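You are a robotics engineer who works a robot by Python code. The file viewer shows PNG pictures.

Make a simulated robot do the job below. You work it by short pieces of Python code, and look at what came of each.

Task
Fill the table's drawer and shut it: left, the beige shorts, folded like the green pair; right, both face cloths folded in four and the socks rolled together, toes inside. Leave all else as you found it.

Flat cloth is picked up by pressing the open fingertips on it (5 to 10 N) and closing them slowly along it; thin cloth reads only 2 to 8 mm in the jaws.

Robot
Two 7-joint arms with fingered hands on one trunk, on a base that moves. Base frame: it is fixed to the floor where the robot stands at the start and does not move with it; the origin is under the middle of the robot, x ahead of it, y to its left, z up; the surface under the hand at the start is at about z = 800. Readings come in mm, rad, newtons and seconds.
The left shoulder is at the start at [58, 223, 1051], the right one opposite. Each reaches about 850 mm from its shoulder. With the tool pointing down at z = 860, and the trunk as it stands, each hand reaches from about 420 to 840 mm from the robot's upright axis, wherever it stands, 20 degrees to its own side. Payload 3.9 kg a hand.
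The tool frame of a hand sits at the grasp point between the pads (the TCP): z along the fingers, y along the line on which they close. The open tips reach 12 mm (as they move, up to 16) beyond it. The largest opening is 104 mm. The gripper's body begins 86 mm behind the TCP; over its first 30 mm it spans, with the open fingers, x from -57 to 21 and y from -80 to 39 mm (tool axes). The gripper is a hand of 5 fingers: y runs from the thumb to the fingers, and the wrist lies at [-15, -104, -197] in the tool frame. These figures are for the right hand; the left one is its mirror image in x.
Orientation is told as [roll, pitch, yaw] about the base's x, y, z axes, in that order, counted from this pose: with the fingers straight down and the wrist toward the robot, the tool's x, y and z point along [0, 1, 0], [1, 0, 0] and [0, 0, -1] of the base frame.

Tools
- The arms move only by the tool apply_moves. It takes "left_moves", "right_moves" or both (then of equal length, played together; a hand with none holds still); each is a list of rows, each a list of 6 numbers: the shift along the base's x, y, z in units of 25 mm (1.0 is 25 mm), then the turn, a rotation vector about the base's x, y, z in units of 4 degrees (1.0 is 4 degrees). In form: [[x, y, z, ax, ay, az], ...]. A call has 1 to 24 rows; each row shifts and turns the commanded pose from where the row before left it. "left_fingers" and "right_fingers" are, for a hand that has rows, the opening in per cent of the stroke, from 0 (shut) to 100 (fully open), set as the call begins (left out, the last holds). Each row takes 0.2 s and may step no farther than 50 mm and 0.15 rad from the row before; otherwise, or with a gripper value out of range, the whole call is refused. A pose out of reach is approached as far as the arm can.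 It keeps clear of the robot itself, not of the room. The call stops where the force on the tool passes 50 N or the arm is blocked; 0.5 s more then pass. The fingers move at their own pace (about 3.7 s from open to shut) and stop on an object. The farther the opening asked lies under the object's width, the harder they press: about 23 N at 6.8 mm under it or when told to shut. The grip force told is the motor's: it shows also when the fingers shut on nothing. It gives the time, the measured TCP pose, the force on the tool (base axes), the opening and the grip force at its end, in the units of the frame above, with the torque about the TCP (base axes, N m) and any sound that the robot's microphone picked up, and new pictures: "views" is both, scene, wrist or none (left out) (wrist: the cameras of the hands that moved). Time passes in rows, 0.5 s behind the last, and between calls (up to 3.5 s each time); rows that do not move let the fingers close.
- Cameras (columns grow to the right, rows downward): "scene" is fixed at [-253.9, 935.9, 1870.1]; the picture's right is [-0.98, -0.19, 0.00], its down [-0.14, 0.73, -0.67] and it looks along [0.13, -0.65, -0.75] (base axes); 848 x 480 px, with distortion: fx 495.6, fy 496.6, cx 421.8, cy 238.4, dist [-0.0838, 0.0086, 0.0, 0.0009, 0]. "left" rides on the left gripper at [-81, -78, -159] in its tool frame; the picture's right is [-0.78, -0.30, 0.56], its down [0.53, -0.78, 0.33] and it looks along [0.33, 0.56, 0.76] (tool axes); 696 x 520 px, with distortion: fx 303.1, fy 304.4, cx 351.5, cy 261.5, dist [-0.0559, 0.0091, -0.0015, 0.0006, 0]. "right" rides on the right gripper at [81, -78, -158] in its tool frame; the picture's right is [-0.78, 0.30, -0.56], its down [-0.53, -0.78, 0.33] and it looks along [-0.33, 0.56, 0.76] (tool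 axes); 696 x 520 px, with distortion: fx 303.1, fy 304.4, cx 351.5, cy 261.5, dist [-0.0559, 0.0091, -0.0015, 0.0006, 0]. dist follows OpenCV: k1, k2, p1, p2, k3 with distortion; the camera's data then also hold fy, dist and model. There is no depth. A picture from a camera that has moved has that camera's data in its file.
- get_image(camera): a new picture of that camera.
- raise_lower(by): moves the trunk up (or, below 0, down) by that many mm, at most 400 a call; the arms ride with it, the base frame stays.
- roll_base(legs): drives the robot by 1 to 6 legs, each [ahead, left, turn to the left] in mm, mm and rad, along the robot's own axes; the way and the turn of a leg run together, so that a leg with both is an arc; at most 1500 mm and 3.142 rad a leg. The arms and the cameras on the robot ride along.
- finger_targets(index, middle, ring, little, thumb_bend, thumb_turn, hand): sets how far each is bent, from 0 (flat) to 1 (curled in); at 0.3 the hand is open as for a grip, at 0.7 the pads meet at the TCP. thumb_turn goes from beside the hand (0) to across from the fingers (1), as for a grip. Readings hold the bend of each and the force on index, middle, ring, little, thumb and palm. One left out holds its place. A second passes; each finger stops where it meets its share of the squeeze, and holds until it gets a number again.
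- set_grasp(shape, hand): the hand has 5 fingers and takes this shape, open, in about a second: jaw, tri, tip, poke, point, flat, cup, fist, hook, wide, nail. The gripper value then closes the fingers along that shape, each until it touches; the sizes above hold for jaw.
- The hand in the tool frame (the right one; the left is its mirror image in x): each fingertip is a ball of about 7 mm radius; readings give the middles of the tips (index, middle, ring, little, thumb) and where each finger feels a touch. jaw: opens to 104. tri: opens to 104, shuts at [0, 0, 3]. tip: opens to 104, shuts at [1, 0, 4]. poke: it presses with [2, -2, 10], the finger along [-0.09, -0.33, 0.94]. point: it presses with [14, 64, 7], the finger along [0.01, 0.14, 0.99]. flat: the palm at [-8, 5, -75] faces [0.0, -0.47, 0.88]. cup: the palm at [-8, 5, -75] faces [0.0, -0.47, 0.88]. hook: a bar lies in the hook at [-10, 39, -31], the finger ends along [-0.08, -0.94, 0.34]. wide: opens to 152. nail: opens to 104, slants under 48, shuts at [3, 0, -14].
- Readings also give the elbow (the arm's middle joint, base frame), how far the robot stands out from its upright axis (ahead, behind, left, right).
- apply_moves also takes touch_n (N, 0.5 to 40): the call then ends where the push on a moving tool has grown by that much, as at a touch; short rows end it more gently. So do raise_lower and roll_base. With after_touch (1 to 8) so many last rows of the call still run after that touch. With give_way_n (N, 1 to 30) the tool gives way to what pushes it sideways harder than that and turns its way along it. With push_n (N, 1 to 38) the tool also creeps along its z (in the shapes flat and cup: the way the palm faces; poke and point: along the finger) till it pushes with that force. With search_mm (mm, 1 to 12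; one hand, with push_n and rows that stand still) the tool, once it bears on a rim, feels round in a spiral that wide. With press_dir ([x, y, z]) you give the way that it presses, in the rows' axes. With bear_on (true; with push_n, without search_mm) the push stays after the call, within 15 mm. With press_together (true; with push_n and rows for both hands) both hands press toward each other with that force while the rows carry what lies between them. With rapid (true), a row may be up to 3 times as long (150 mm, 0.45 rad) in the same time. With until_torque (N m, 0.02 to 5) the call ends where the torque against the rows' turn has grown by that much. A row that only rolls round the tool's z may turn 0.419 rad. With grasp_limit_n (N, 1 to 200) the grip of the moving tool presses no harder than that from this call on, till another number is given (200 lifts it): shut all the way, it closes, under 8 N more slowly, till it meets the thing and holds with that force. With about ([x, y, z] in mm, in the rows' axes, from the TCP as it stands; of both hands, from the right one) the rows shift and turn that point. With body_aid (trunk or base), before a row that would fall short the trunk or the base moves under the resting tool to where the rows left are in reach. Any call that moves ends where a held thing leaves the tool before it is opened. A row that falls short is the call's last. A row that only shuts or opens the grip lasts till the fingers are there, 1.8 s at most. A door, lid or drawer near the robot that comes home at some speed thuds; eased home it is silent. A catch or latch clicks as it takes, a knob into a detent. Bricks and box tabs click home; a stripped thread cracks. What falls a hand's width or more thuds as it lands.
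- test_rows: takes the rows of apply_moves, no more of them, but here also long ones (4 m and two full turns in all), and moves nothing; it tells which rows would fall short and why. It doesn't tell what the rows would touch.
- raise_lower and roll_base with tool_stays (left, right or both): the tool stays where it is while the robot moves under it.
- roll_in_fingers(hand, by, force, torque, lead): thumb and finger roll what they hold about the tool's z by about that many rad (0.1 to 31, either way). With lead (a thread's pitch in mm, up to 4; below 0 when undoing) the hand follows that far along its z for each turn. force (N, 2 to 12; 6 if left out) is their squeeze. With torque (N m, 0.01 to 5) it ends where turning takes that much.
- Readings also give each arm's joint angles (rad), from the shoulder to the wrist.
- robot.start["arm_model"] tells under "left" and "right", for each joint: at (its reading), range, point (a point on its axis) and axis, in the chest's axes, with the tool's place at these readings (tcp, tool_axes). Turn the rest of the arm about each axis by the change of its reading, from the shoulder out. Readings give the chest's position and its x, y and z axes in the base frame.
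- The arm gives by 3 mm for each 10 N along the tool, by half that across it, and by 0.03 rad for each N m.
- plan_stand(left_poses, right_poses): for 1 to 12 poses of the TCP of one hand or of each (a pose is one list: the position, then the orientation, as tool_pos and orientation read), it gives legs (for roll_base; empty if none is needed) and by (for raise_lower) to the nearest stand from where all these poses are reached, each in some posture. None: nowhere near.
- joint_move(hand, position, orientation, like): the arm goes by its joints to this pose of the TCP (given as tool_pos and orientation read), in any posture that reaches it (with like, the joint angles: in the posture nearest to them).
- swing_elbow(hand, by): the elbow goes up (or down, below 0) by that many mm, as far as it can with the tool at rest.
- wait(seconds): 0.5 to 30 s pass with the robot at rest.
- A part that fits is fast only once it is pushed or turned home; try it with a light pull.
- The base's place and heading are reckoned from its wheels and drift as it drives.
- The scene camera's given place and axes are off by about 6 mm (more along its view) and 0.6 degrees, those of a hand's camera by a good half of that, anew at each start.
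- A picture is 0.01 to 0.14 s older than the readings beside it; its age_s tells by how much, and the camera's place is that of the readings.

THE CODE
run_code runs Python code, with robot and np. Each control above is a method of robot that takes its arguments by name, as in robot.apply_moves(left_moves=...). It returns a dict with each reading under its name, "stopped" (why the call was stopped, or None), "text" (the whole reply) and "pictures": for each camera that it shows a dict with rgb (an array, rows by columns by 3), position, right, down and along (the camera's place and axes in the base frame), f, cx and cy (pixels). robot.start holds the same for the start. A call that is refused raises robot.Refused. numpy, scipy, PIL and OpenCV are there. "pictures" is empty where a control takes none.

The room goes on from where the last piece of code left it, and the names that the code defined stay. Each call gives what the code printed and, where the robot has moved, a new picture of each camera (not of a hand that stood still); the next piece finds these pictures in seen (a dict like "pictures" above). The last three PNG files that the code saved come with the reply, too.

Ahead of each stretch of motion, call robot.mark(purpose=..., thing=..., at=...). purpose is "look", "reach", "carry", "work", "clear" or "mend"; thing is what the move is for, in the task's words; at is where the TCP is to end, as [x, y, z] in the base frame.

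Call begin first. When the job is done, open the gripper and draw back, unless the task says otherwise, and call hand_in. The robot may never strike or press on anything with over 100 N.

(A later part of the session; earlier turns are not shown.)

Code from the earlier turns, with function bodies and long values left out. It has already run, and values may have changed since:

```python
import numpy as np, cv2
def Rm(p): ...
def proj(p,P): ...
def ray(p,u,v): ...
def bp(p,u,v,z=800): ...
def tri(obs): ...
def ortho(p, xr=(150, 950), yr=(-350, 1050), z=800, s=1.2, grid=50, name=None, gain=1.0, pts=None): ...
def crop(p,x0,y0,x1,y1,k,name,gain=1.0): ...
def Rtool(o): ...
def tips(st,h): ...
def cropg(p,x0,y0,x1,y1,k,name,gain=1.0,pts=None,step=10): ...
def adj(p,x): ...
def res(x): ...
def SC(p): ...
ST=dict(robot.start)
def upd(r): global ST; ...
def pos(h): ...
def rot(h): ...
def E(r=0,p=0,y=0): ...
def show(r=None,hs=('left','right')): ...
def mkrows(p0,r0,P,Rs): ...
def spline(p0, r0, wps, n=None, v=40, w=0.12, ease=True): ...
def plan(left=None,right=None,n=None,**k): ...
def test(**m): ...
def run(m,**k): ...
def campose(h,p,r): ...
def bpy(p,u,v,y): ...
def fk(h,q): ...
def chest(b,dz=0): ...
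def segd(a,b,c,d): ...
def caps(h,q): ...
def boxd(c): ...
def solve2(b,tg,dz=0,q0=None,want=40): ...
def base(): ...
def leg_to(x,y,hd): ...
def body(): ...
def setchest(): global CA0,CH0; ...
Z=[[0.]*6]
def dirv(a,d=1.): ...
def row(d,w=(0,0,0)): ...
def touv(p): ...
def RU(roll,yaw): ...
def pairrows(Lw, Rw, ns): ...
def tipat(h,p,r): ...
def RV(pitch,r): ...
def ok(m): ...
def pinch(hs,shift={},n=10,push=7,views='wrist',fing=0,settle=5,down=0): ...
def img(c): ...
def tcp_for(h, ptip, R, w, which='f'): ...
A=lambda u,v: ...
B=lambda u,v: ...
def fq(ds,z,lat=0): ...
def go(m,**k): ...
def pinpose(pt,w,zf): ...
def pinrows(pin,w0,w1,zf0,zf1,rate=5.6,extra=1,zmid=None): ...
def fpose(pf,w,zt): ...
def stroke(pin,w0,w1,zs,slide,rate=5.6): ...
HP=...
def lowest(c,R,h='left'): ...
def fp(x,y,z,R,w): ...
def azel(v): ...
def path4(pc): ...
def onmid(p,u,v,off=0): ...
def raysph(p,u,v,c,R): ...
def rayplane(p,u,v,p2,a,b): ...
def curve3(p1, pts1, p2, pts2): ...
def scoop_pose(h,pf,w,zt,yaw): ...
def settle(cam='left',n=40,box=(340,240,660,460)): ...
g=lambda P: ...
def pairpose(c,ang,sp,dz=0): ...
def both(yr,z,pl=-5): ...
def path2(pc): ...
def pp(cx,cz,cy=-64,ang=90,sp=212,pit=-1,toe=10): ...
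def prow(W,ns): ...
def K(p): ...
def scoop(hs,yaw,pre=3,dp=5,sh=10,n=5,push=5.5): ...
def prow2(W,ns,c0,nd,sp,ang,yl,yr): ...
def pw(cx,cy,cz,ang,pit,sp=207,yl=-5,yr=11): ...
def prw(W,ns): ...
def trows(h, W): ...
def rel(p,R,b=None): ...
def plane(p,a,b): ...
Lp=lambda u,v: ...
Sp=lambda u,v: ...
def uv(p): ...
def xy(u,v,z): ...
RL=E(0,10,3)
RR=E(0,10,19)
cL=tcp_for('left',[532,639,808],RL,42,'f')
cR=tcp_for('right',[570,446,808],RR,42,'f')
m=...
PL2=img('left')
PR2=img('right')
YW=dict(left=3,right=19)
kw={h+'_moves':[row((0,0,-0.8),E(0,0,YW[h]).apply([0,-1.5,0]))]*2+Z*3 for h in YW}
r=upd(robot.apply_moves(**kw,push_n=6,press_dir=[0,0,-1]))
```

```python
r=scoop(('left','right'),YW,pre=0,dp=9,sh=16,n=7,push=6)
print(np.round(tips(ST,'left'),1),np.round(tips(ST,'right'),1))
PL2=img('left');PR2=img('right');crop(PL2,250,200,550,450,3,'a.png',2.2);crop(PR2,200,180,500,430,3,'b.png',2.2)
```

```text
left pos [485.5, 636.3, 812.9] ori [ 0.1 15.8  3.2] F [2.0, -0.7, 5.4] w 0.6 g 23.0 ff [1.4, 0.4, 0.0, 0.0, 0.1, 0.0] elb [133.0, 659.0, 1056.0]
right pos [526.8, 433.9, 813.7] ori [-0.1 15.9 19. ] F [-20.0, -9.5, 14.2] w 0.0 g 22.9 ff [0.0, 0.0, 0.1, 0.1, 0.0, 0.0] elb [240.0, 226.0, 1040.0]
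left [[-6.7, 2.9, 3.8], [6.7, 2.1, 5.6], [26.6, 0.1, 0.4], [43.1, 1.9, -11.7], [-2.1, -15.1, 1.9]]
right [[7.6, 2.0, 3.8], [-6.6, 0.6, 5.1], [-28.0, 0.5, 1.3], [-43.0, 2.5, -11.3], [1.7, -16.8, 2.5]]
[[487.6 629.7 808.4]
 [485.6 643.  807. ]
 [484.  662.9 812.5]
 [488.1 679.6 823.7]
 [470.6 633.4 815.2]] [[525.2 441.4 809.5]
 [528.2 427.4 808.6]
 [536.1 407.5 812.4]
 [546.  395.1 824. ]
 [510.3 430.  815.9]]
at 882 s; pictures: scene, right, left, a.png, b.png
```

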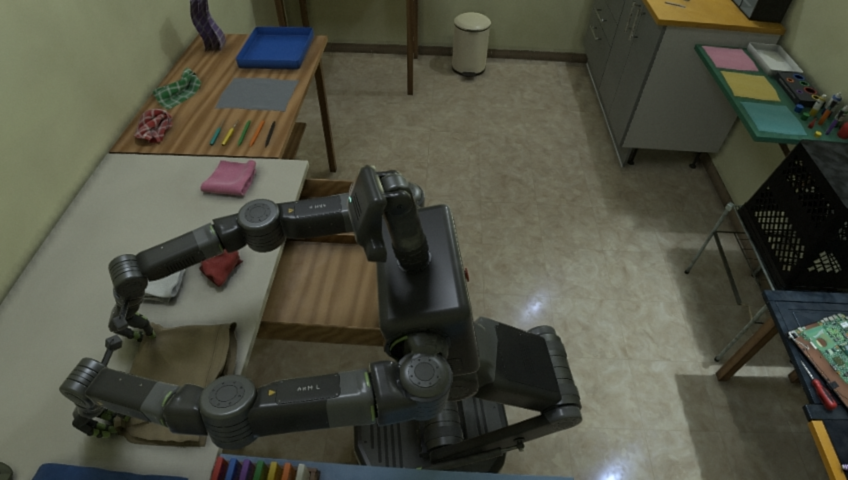

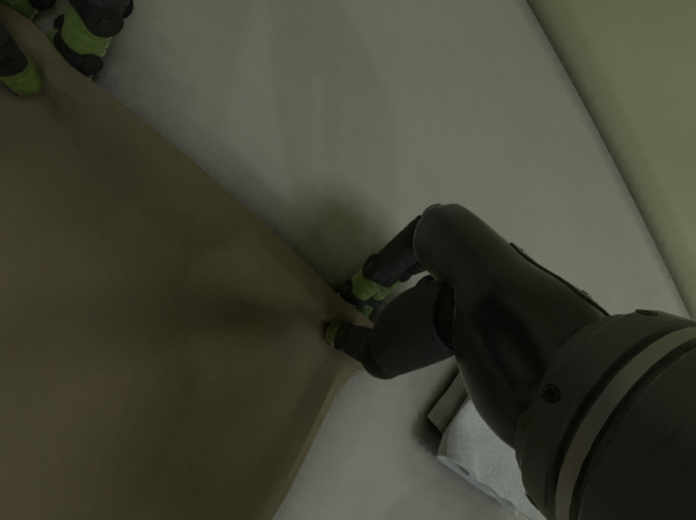

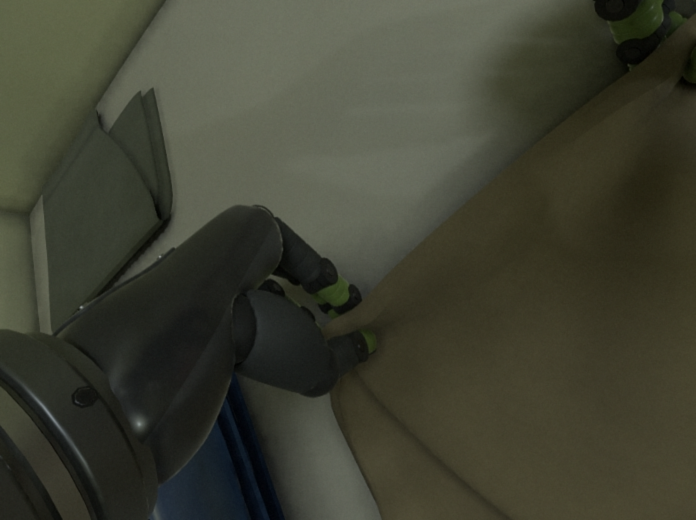

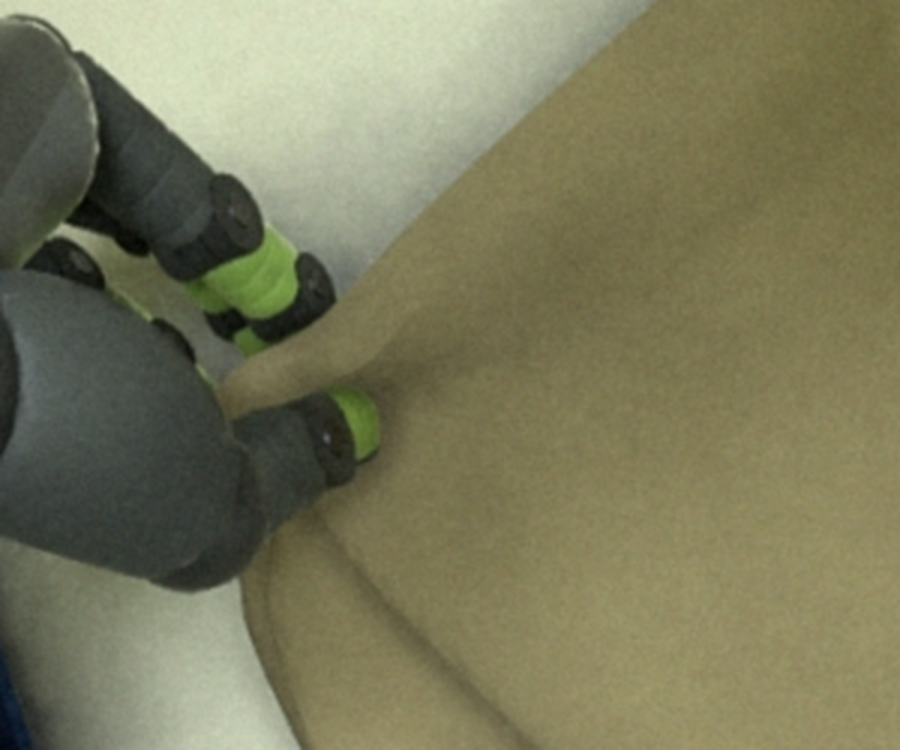

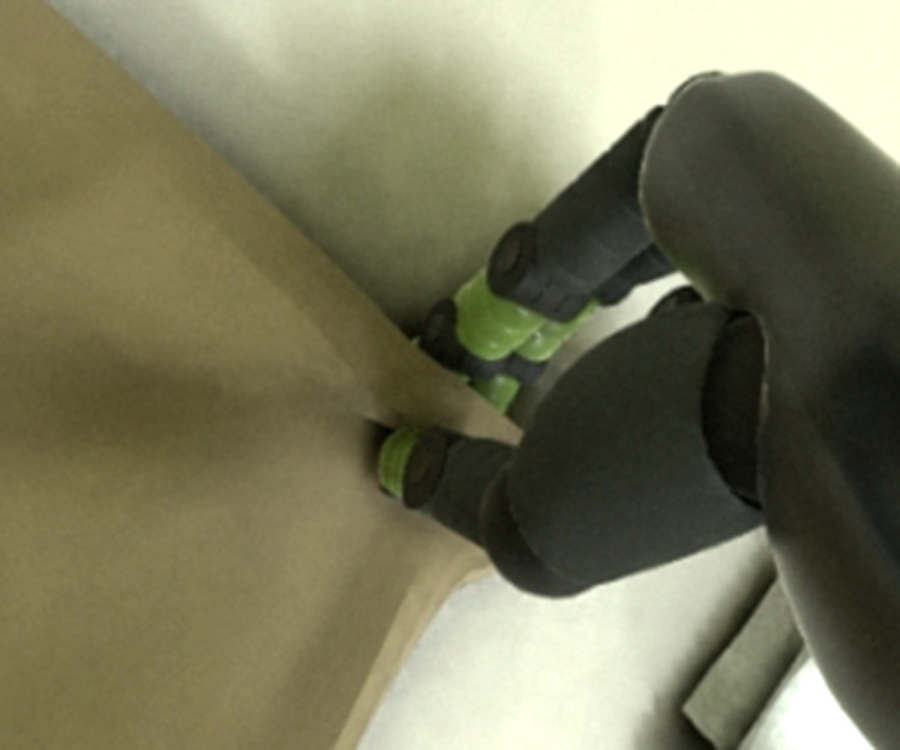

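```python
robot.mark(purpose="carry",thing="beige shorts",at=[250,50,715])
pL=pos('left');pR=pos('right');c0=(pL+pR)/2;ANG=np.degrees(np.arctan2(*(pL-pR)[[1,0]]));SP=np.linalg.norm((pL-pR)[:2]);print(c0,ANG,SP)
m=prow2([(0,835,12),(-12,900,3)],[3,5],c0,11,SP,ANG,3,19)
r=go(m);show(r);print(ST['left_fingertips'],ST['right_fingertips'])
PL2=settle('left',box=(350,100,696,520));PR2=img('right');ps=img('scene');crop(ps,60,250,280,470,4,'a.png',1.7)
```

```text
[506.15 535.1  813.3 ] 101.53295678766895 206.5706900796916
left pos [472.4, 634.3, 896.4] ori [0.  3.1 3. ] F [0.1, -1.8, -0.4] w 0.1 g 22.8 ff [0.1, 0.0, 0.0, 0.0, 0.0, 0.1] elb [86.0, 733.0, 1123.0]
right pos [514.3, 431.0, 897.2] ori [ 0.3  3.2 19.1] F [-0.1, 3.0, -0.1] w 0.0 g 22.8 ff [0.1, 0.0, 0.1, 0.0, 0.0, 0.0] elb [253.0, 137.0, 1090.0]
[[-6.7, 2.9, 3.8], [6.7, 2.1, 5.6], [26.6, 0.1, 0.4], [43.1, 1.9, -11.7], [-2.1, -15.1, 1.9]] [[7.6, 2.0, 3.8], [-6.6, 0.6, 5.1], [-28.0, 0.5, 1.3], [-43.0, 2.5, -11.3], [1.7, -16.8, 2.5]]
pictures 6 last diff 0
at 885 s; pictures: scene, right, left, a.png
```

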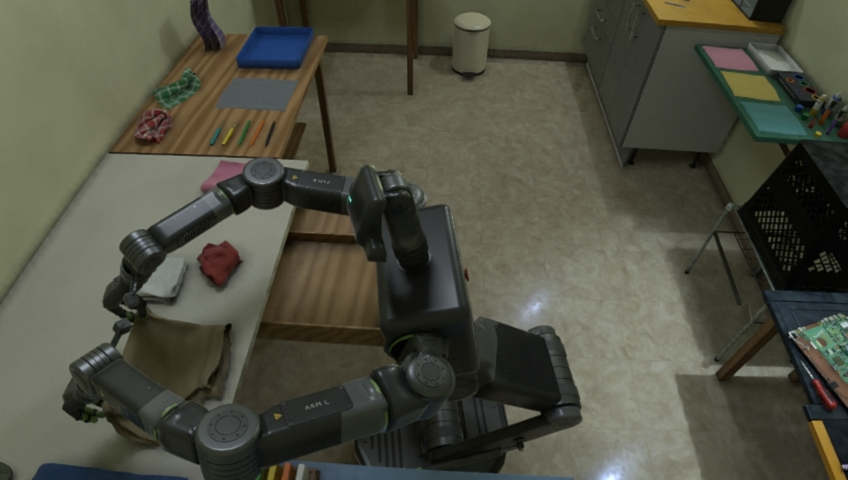

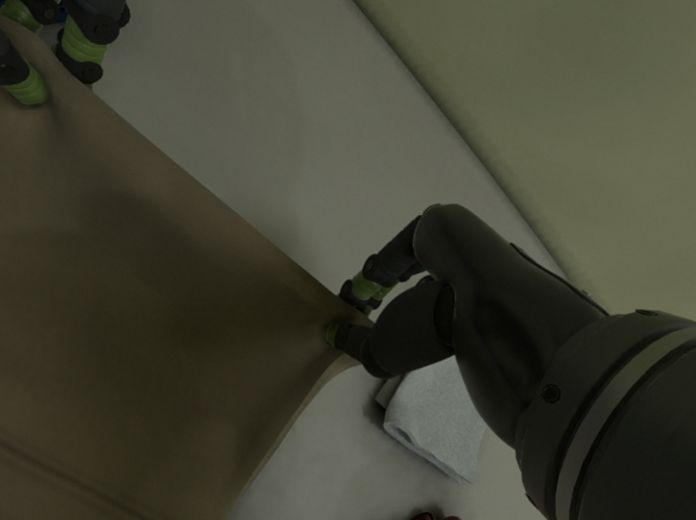

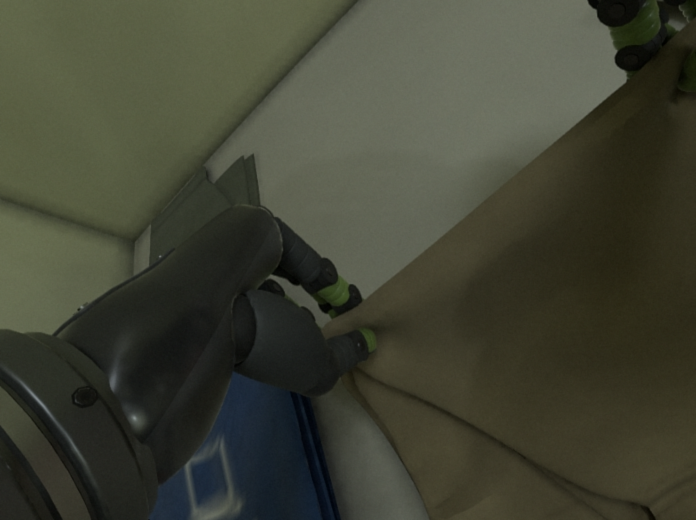

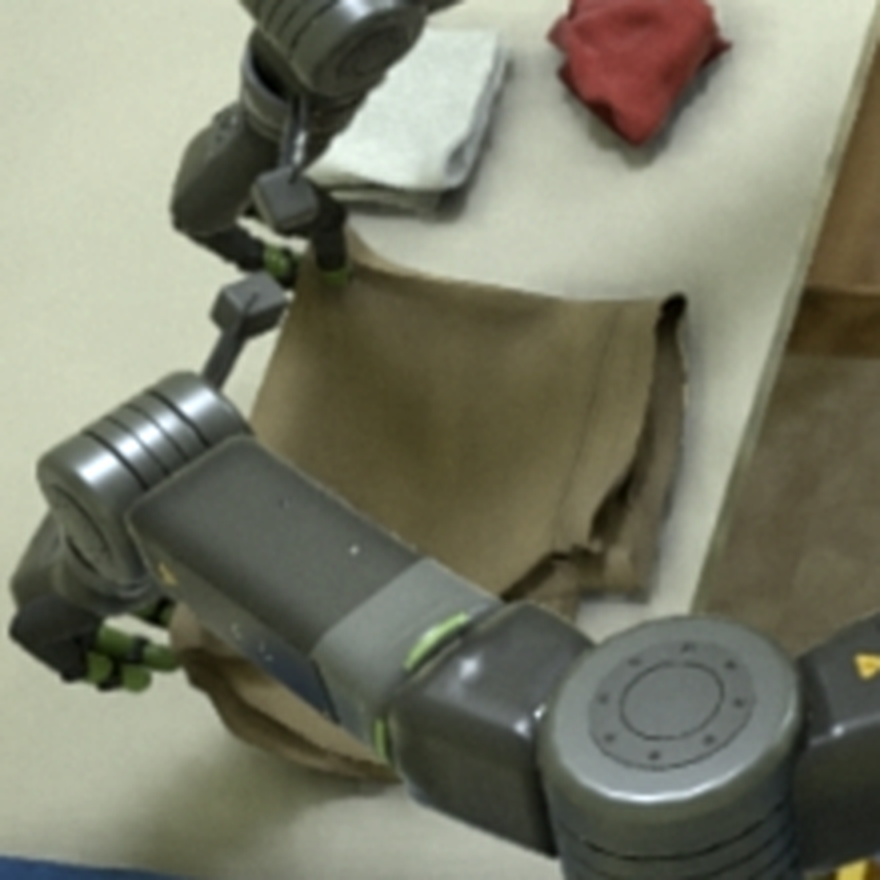

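```python
SP2=SP-3
m=prow2([(-55,990,-3),(-105,1065,-7),(-120,1105,-8)],[5,5,4],c0,11,SP2,ANG,3,19)
r=go(m);show(r);print(ST['left_fingertips'],ST['right_fingertips'])
PL2=settle('left',box=(350,100,696,520));PR2=img('right');ps=img('scene');crop(ps,60,200,340,480,3.3,'a.png',1.7)
crop(PL2,330,60,696,520,2,'b.png',2.2);crop(PR2,0,60,366,520,2,'c.png',2.2)
```

```text
left pos [369.0, 612.6, 1105.4] ori [-0.1 -7.9  2.9] F [-0.1, 0.3, -0.9] w 0.0 g 22.7 ff [0.0, 0.0, 0.0, 0.1, 0.0, 0.0] elb [-15.0, 778.0, 1219.0]
right pos [409.0, 411.6, 1104.7] ori [ 0.1 -8.1 18.8] F [0.2, 1.0, -0.9] w 0.0 g 23.2 ff [0.0, 0.0, 0.0, 0.0, 0.1, 0.1] elb [214.0, 73.0, 1197.0]
[[-6.7, 2.9, 3.8], [6.7, 2.1, 5.6], [26.6, 0.1, 0.4], [43.1, 1.9, -11.7], [-2.1, -15.1, 1.9]] [[7.6, 2.0, 3.8], [-6.6, 0.6, 5.1], [-28.0, 0.5, 1.3], [-43.0, 2.5, -11.3], [1.7, -16.8, 2.5]]
pictures 13 last diff 0
at 890 s; pictures: scene, right, left, a.png, b.png, c.png
```

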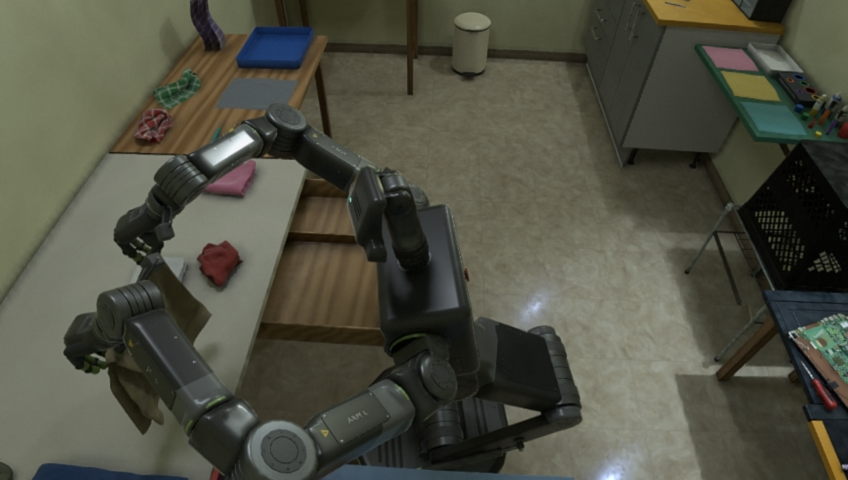

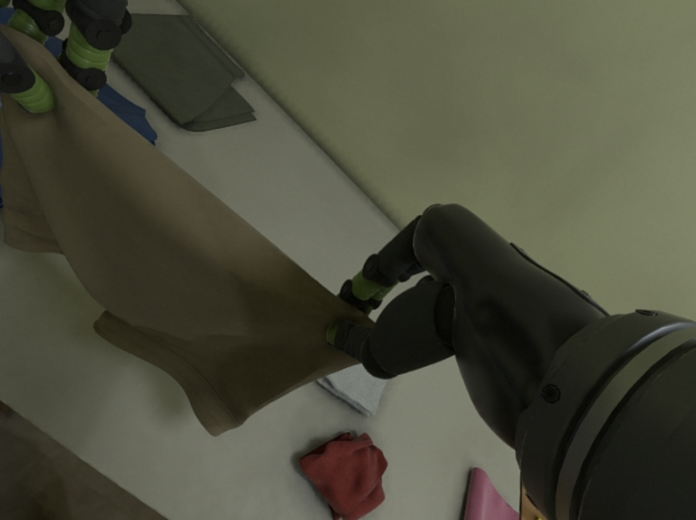

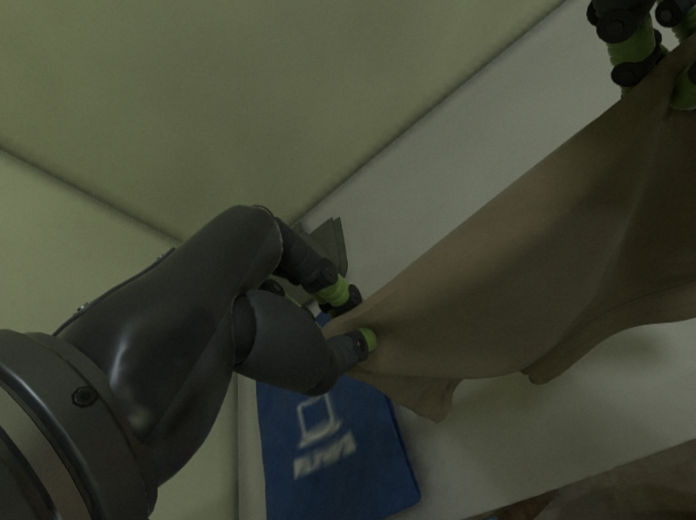

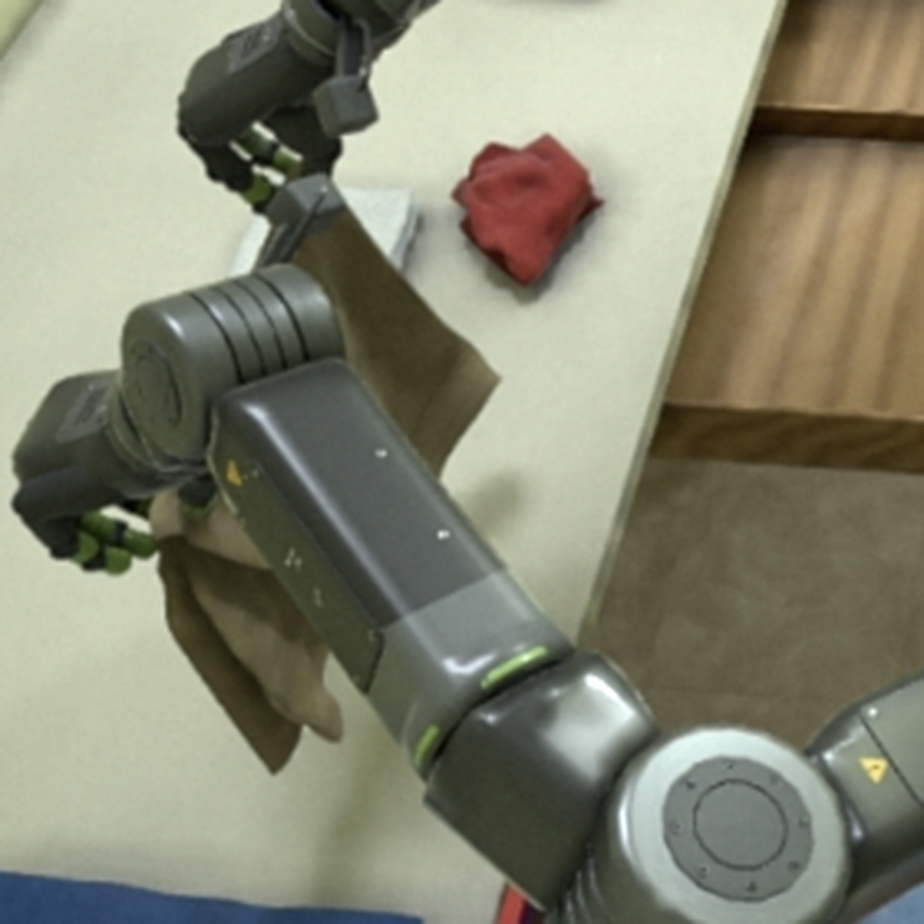

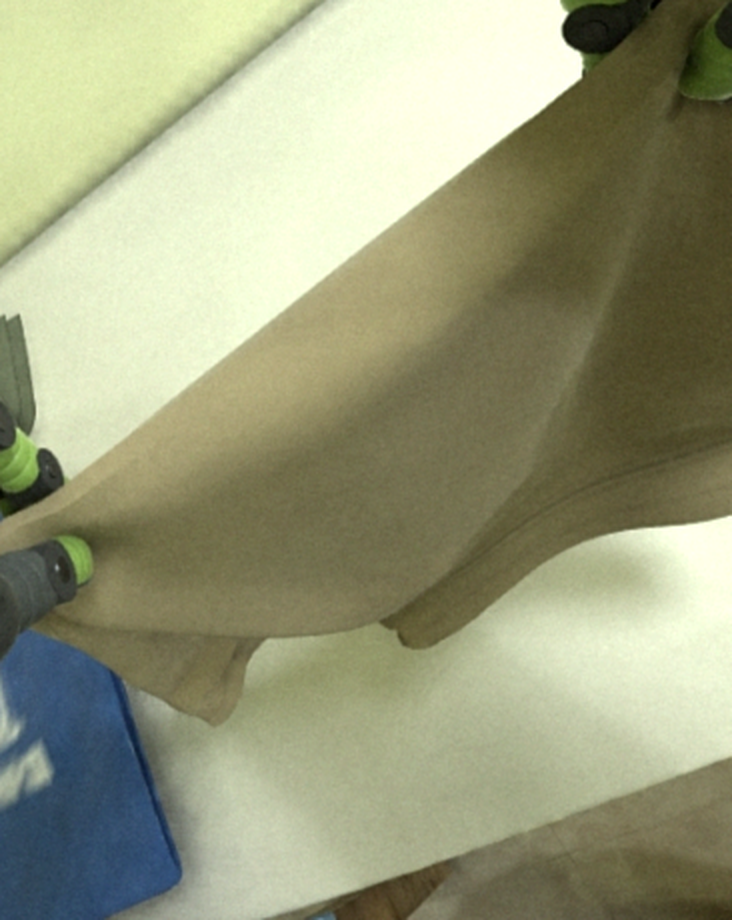

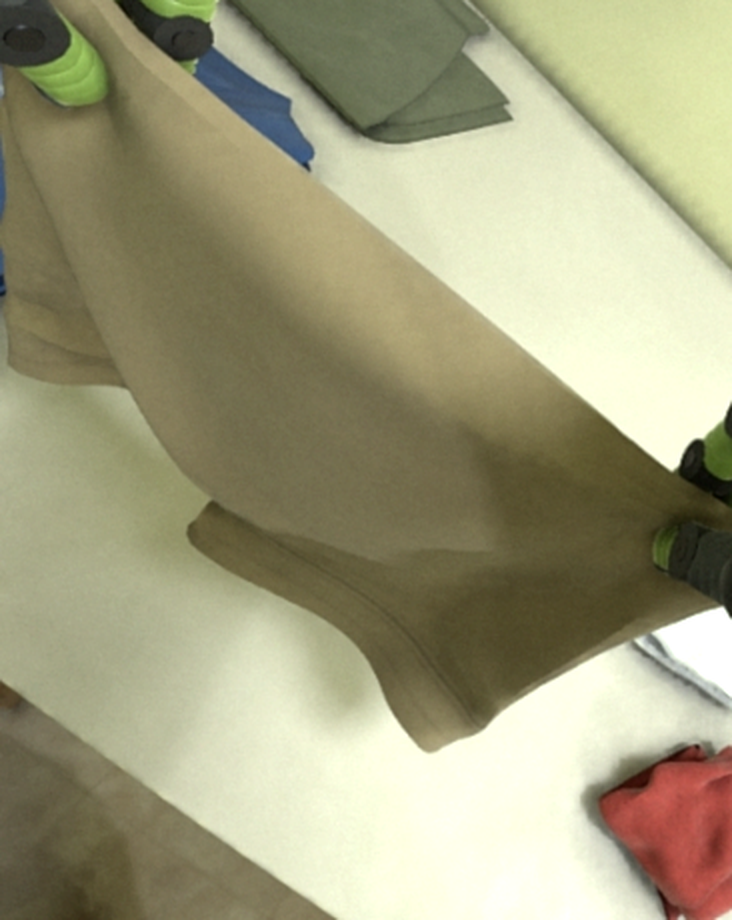

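```python
r=upd(robot.roll_base(legs=[leg_to(-468,-43,12.5)]));print(r['stopped'],base());show(r);print(ST['left_fingertips'],ST['right_fingertips'])
PL2=settle('left',box=(350,100,696,520));PR2=img('right');ps=img('scene');crop(ps,200,100,480,380,3.3,'a.png',1.7)
ortho(PL2,(-100,400),(-200,400),757,1.5,name='b.png',gain=2.0)
ortho(PR2,(-100,400),(-200,400),757,1.5,name='c.png',gain=2.0)
```

```text
None [-4.748e+02 -4.110e+01  2.140e-01]
left pos [83.5, 231.7, 1106.0] ori [-0.1 -8.   1.4] F [-0.1, 0.6, -1.0] w 0.0 g 22.9 ff [0.0, 0.1, 0.1, 0.0, 0.0, 0.0] elb [-295.0, 408.0, 1219.0]
right pos [118.2, 30.2, 1105.5] ori [ 0.1 -8.2 17.3] F [0.6, 0.8, -1.2] w 0.0 g 23.0 ff [0.0, 0.0, 0.1, 0.0, 0.0, 0.0] elb [-84.0, -303.0, 1197.0]
[[-6.7, 2.9, 3.8], [6.7, 2.1, 5.6], [26.6, 0.1, 0.4], [43.1, 1.9, -11.7], [-2.1, -15.1, 1.9]] [[7.6, 2.0, 3.8], [-6.6, 0.6, 5.1], [-28.0, 0.5, 1.3], [-43.0, 2.5, -11.3], [1.7, -16.8, 2.5]]
pictures 28 last diff 0
at 896 s; pictures: scene, right, left, a.png, b.png, c.png
```

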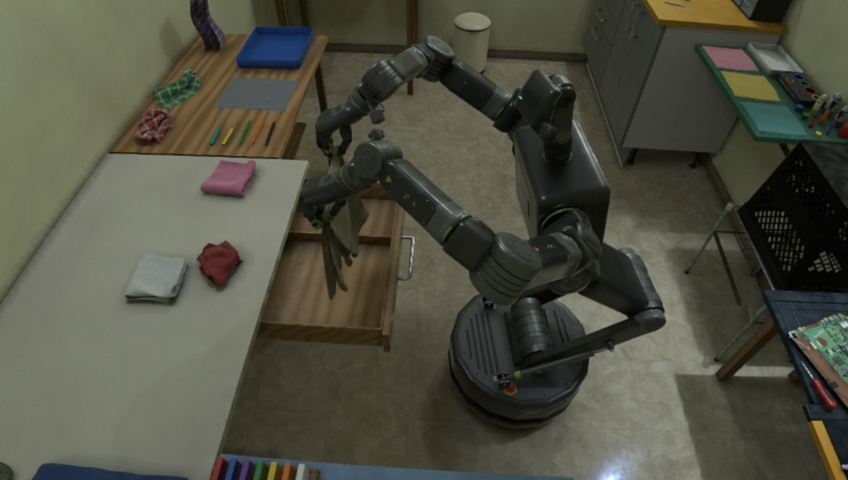

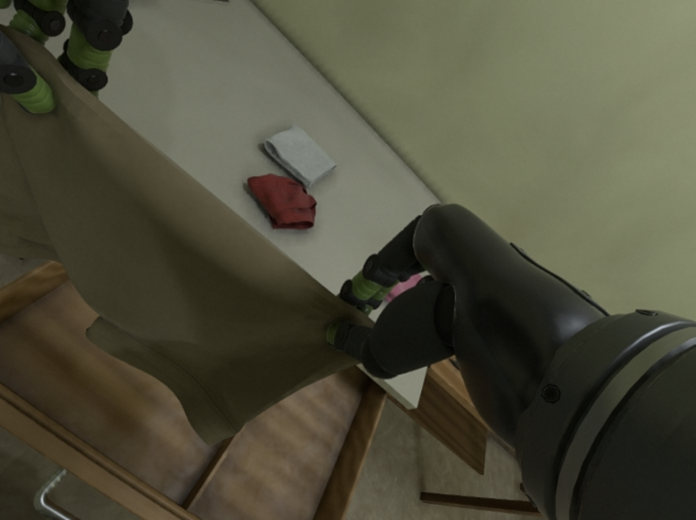

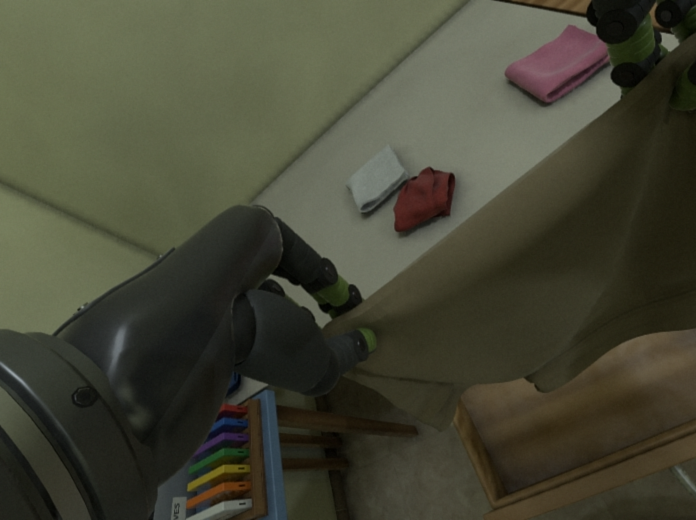

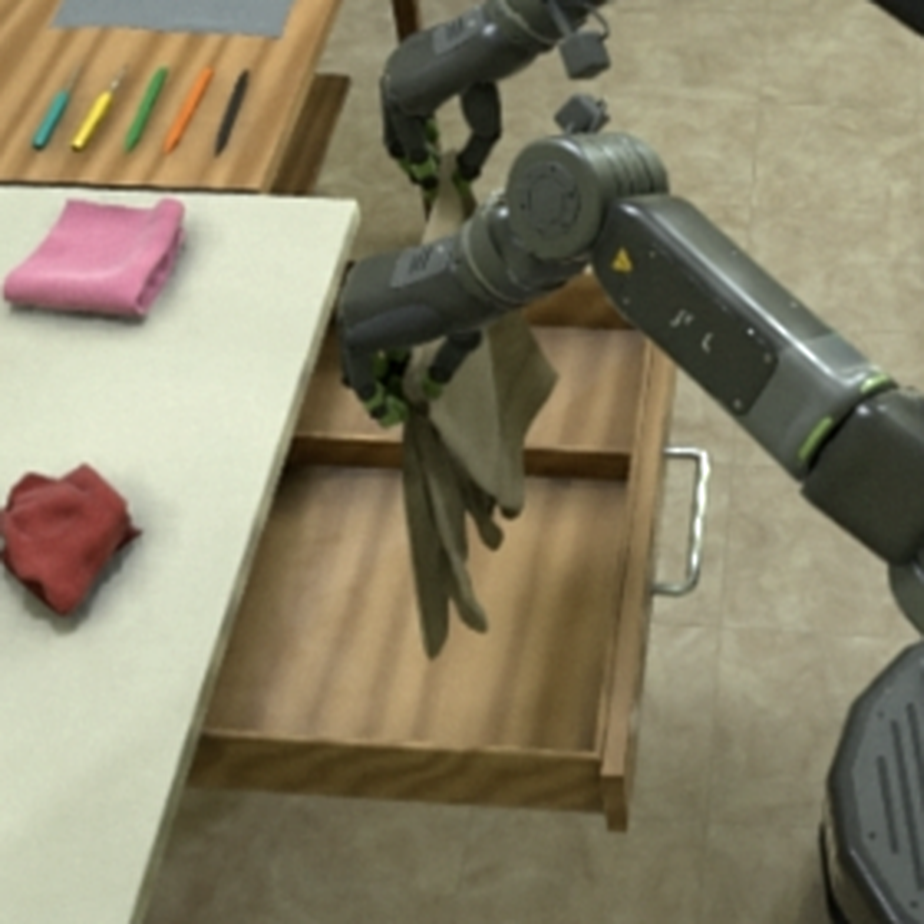

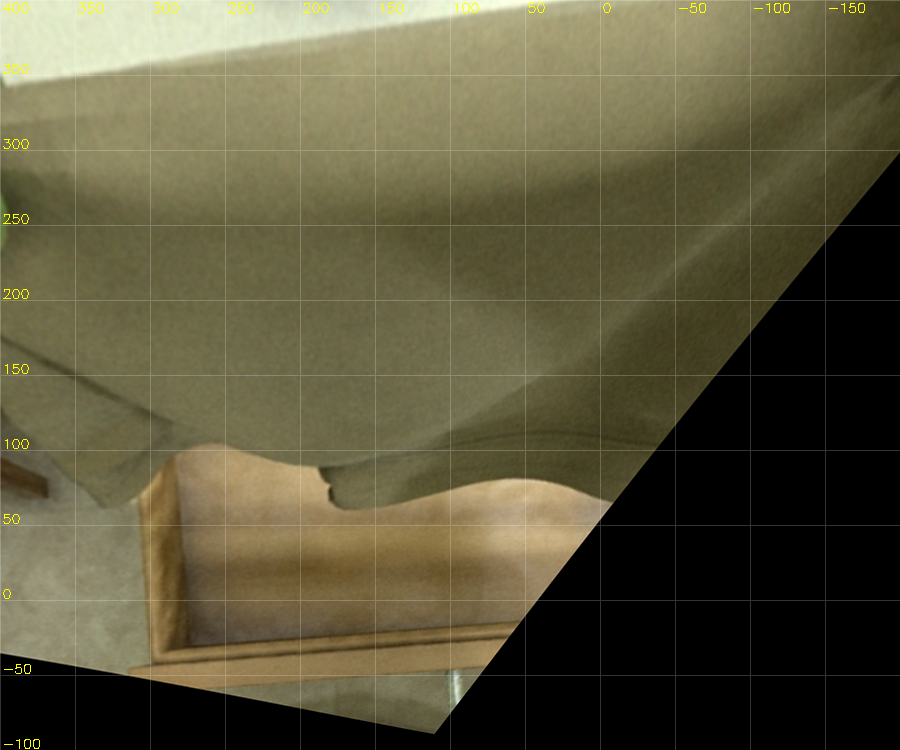

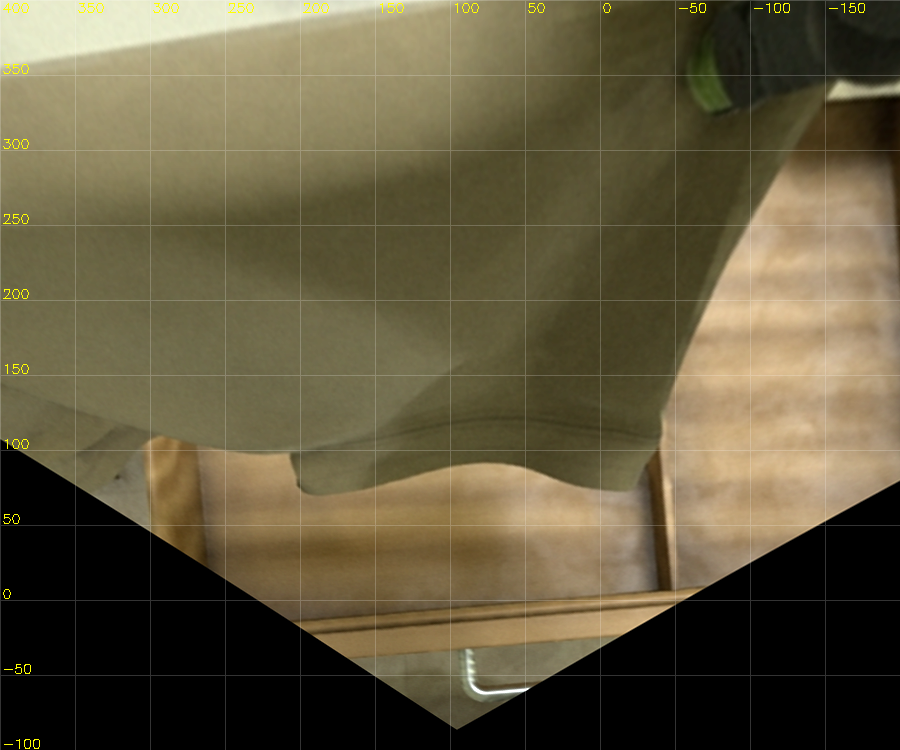

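```python
from PIL import Image
import inspect
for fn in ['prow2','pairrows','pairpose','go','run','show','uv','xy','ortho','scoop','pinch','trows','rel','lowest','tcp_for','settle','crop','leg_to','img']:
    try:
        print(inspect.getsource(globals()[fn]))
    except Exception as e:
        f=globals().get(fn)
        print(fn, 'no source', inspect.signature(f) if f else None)
ps=robot.get_image(camera='scene'); pl=robot.get_image(camera='left'); pr=robot.get_image(camera='right')
print(type(ps), ps.keys())
```

```text
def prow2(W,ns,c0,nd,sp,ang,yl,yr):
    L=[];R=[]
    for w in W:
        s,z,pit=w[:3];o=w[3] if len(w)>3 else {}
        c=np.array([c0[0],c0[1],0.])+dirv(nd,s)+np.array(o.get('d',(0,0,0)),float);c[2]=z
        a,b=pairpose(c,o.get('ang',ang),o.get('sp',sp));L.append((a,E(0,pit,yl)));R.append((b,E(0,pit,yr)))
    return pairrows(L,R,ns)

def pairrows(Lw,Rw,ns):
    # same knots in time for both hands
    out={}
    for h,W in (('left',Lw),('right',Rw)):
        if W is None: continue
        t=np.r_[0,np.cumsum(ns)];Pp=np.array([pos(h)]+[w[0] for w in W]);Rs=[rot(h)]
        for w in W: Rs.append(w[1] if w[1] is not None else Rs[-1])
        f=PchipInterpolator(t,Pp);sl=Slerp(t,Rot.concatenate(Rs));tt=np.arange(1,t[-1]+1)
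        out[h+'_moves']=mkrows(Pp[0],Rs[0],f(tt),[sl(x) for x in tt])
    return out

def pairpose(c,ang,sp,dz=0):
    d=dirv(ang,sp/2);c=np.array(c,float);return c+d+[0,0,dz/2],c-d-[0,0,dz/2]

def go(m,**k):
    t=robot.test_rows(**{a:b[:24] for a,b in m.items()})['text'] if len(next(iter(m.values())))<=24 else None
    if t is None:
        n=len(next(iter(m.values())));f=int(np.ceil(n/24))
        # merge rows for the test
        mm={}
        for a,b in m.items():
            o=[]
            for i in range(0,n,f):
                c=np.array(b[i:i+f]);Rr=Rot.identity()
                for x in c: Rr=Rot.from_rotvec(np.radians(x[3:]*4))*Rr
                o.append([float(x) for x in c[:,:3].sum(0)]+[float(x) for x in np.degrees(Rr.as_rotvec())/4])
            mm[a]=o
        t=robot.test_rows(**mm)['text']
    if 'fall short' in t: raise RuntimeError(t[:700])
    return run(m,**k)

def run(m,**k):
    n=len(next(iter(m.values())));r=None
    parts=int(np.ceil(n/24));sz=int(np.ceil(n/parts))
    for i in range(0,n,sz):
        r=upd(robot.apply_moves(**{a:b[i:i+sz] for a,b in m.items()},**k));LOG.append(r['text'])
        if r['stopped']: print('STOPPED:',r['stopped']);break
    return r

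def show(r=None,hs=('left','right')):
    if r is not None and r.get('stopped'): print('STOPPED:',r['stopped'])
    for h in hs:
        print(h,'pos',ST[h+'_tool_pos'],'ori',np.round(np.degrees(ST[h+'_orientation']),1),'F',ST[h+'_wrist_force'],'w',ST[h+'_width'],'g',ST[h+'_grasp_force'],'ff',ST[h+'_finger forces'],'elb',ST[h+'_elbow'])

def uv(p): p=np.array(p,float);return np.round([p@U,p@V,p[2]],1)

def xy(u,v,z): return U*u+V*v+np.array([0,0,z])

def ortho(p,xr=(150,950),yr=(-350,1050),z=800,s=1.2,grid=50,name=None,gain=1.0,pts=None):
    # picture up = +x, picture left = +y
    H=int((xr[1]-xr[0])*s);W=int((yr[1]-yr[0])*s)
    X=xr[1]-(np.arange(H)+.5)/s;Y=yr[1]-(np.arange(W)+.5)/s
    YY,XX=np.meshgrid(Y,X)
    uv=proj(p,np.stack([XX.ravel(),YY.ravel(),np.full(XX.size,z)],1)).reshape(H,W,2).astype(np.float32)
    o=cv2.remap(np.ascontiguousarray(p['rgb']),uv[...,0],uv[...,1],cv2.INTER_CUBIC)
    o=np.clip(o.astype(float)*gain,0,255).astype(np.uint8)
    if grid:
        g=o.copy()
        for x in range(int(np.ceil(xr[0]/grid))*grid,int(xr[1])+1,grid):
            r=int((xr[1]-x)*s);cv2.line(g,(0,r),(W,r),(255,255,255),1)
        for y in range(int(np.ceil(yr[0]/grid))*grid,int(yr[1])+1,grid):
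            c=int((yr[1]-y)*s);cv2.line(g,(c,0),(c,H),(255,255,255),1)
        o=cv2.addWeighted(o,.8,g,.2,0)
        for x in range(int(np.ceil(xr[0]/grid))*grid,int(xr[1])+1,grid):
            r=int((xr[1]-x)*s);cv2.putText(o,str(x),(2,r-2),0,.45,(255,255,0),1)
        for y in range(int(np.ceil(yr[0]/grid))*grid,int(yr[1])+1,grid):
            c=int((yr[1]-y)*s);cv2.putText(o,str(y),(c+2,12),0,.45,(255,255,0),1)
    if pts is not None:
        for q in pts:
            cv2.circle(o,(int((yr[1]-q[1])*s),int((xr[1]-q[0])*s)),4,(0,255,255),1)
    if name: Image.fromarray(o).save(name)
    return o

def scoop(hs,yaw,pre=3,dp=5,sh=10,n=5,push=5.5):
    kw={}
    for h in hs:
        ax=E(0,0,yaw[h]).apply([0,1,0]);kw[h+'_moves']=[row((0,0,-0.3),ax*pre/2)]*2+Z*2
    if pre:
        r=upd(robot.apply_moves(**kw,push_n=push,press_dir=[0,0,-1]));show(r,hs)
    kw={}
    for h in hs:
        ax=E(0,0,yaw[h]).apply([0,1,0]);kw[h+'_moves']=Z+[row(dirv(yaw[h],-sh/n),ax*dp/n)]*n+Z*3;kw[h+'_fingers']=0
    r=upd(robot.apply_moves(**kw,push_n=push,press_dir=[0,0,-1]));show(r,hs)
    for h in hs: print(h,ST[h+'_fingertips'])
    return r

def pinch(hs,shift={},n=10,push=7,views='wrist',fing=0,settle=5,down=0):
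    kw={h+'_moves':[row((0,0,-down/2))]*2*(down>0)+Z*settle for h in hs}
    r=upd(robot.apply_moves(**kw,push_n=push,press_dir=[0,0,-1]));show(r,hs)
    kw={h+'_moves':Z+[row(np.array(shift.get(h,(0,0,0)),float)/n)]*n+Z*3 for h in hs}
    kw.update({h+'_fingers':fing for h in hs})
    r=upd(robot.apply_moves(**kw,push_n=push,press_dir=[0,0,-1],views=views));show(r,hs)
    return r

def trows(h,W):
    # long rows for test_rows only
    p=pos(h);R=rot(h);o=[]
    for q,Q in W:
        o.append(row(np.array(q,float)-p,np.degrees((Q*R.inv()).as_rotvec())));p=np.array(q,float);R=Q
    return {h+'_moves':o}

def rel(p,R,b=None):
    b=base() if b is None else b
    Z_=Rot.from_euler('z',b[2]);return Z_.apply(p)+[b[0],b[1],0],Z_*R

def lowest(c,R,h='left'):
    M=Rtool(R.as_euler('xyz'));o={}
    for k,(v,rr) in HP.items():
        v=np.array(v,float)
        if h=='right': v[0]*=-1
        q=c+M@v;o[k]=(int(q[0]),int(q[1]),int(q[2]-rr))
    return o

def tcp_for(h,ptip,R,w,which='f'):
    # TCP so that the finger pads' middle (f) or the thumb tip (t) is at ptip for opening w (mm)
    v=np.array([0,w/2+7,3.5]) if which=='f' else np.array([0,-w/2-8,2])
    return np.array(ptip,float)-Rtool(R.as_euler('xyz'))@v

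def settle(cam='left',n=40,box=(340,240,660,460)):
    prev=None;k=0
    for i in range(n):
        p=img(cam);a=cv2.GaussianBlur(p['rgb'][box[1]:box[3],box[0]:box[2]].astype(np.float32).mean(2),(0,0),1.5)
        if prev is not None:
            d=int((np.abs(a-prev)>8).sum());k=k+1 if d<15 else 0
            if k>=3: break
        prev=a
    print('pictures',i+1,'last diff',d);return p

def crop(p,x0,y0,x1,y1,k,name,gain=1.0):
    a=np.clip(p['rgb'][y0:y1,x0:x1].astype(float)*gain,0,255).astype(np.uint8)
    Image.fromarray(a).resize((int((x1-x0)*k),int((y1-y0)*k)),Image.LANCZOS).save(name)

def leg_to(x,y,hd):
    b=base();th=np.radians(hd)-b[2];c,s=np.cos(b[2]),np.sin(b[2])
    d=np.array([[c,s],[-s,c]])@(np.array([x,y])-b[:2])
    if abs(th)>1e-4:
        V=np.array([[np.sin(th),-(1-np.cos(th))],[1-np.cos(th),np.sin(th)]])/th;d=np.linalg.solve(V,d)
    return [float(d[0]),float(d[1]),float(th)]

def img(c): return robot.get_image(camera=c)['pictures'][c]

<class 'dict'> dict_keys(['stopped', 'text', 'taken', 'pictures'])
at 896 s; pictures: none, as the robot has not moved
```

```python
ps=img('scene');pl=img('left');pr=img('right')
crop(ps,250,100,700,480,2.2,'a.png',1.2)
crop(pl,0,0,696,520,1.5,'b.png',1.2)
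crop(pr,0,0,696,520,1.5,'c.png',1.2)
show(); print(base()); print(HP)
for h in ('left','right'): print(h, uv(pos(h)), ST[h+'_fingertips'])
```

```text
left pos [83.5, 231.7, 1106.0] ori [-0.1 -8.   1.4] F [-0.1, 0.6, -1.0] w 0.0 g 22.9 ff [0.0, 0.1, 0.1, 0.0, 0.0, 0.0] elb [-295.0, 408.0, 1219.0]
right pos [118.2, 30.2, 1105.5] ori [ 0.1 -8.2 17.3] F [0.6, 0.8, -1.2] w 0.0 g 23.0 ff [0.0, 0.0, 0.1, 0.0, 0.0, 0.0] elb [-84.0, -303.0, 1197.0]
[-4.748e+02 -4.110e+01  2.140e-01]
{'wrist': ([15, -104, -197], 48), 'j6': ([20, -137, -241], 55), 'cam': ([-81, -78, -159], 28), 'knI': ([-10, 40, -75], 14), 'knL': ([50, 35, -80], 14), 'pipI': ([-6, 42, -35], 10), 'pipL': ([44, 35, -42], 10), 'back': ([15, -20, -130], 38), 'thumb': ([-5, -48, -55], 16)}
left [ 107.6  221.5 1106. ] [[-6.7, 2.9, 3.8], [6.7, 2.1, 5.6], [26.6, 0.1, 0.4], [43.1, 1.9, -11.7], [-2.1, -15.1, 1.9]]
right [ 120.7   17.5 1105.5] [[7.6, 2.0, 3.8], [-6.6, 0.6, 5.1], [-28.0, 0.5, 1.3], [-43.0, 2.5, -11.3], [1.7, -16.8, 2.5]]
at 896 s; pictures: a.png, b.png, c.png
```

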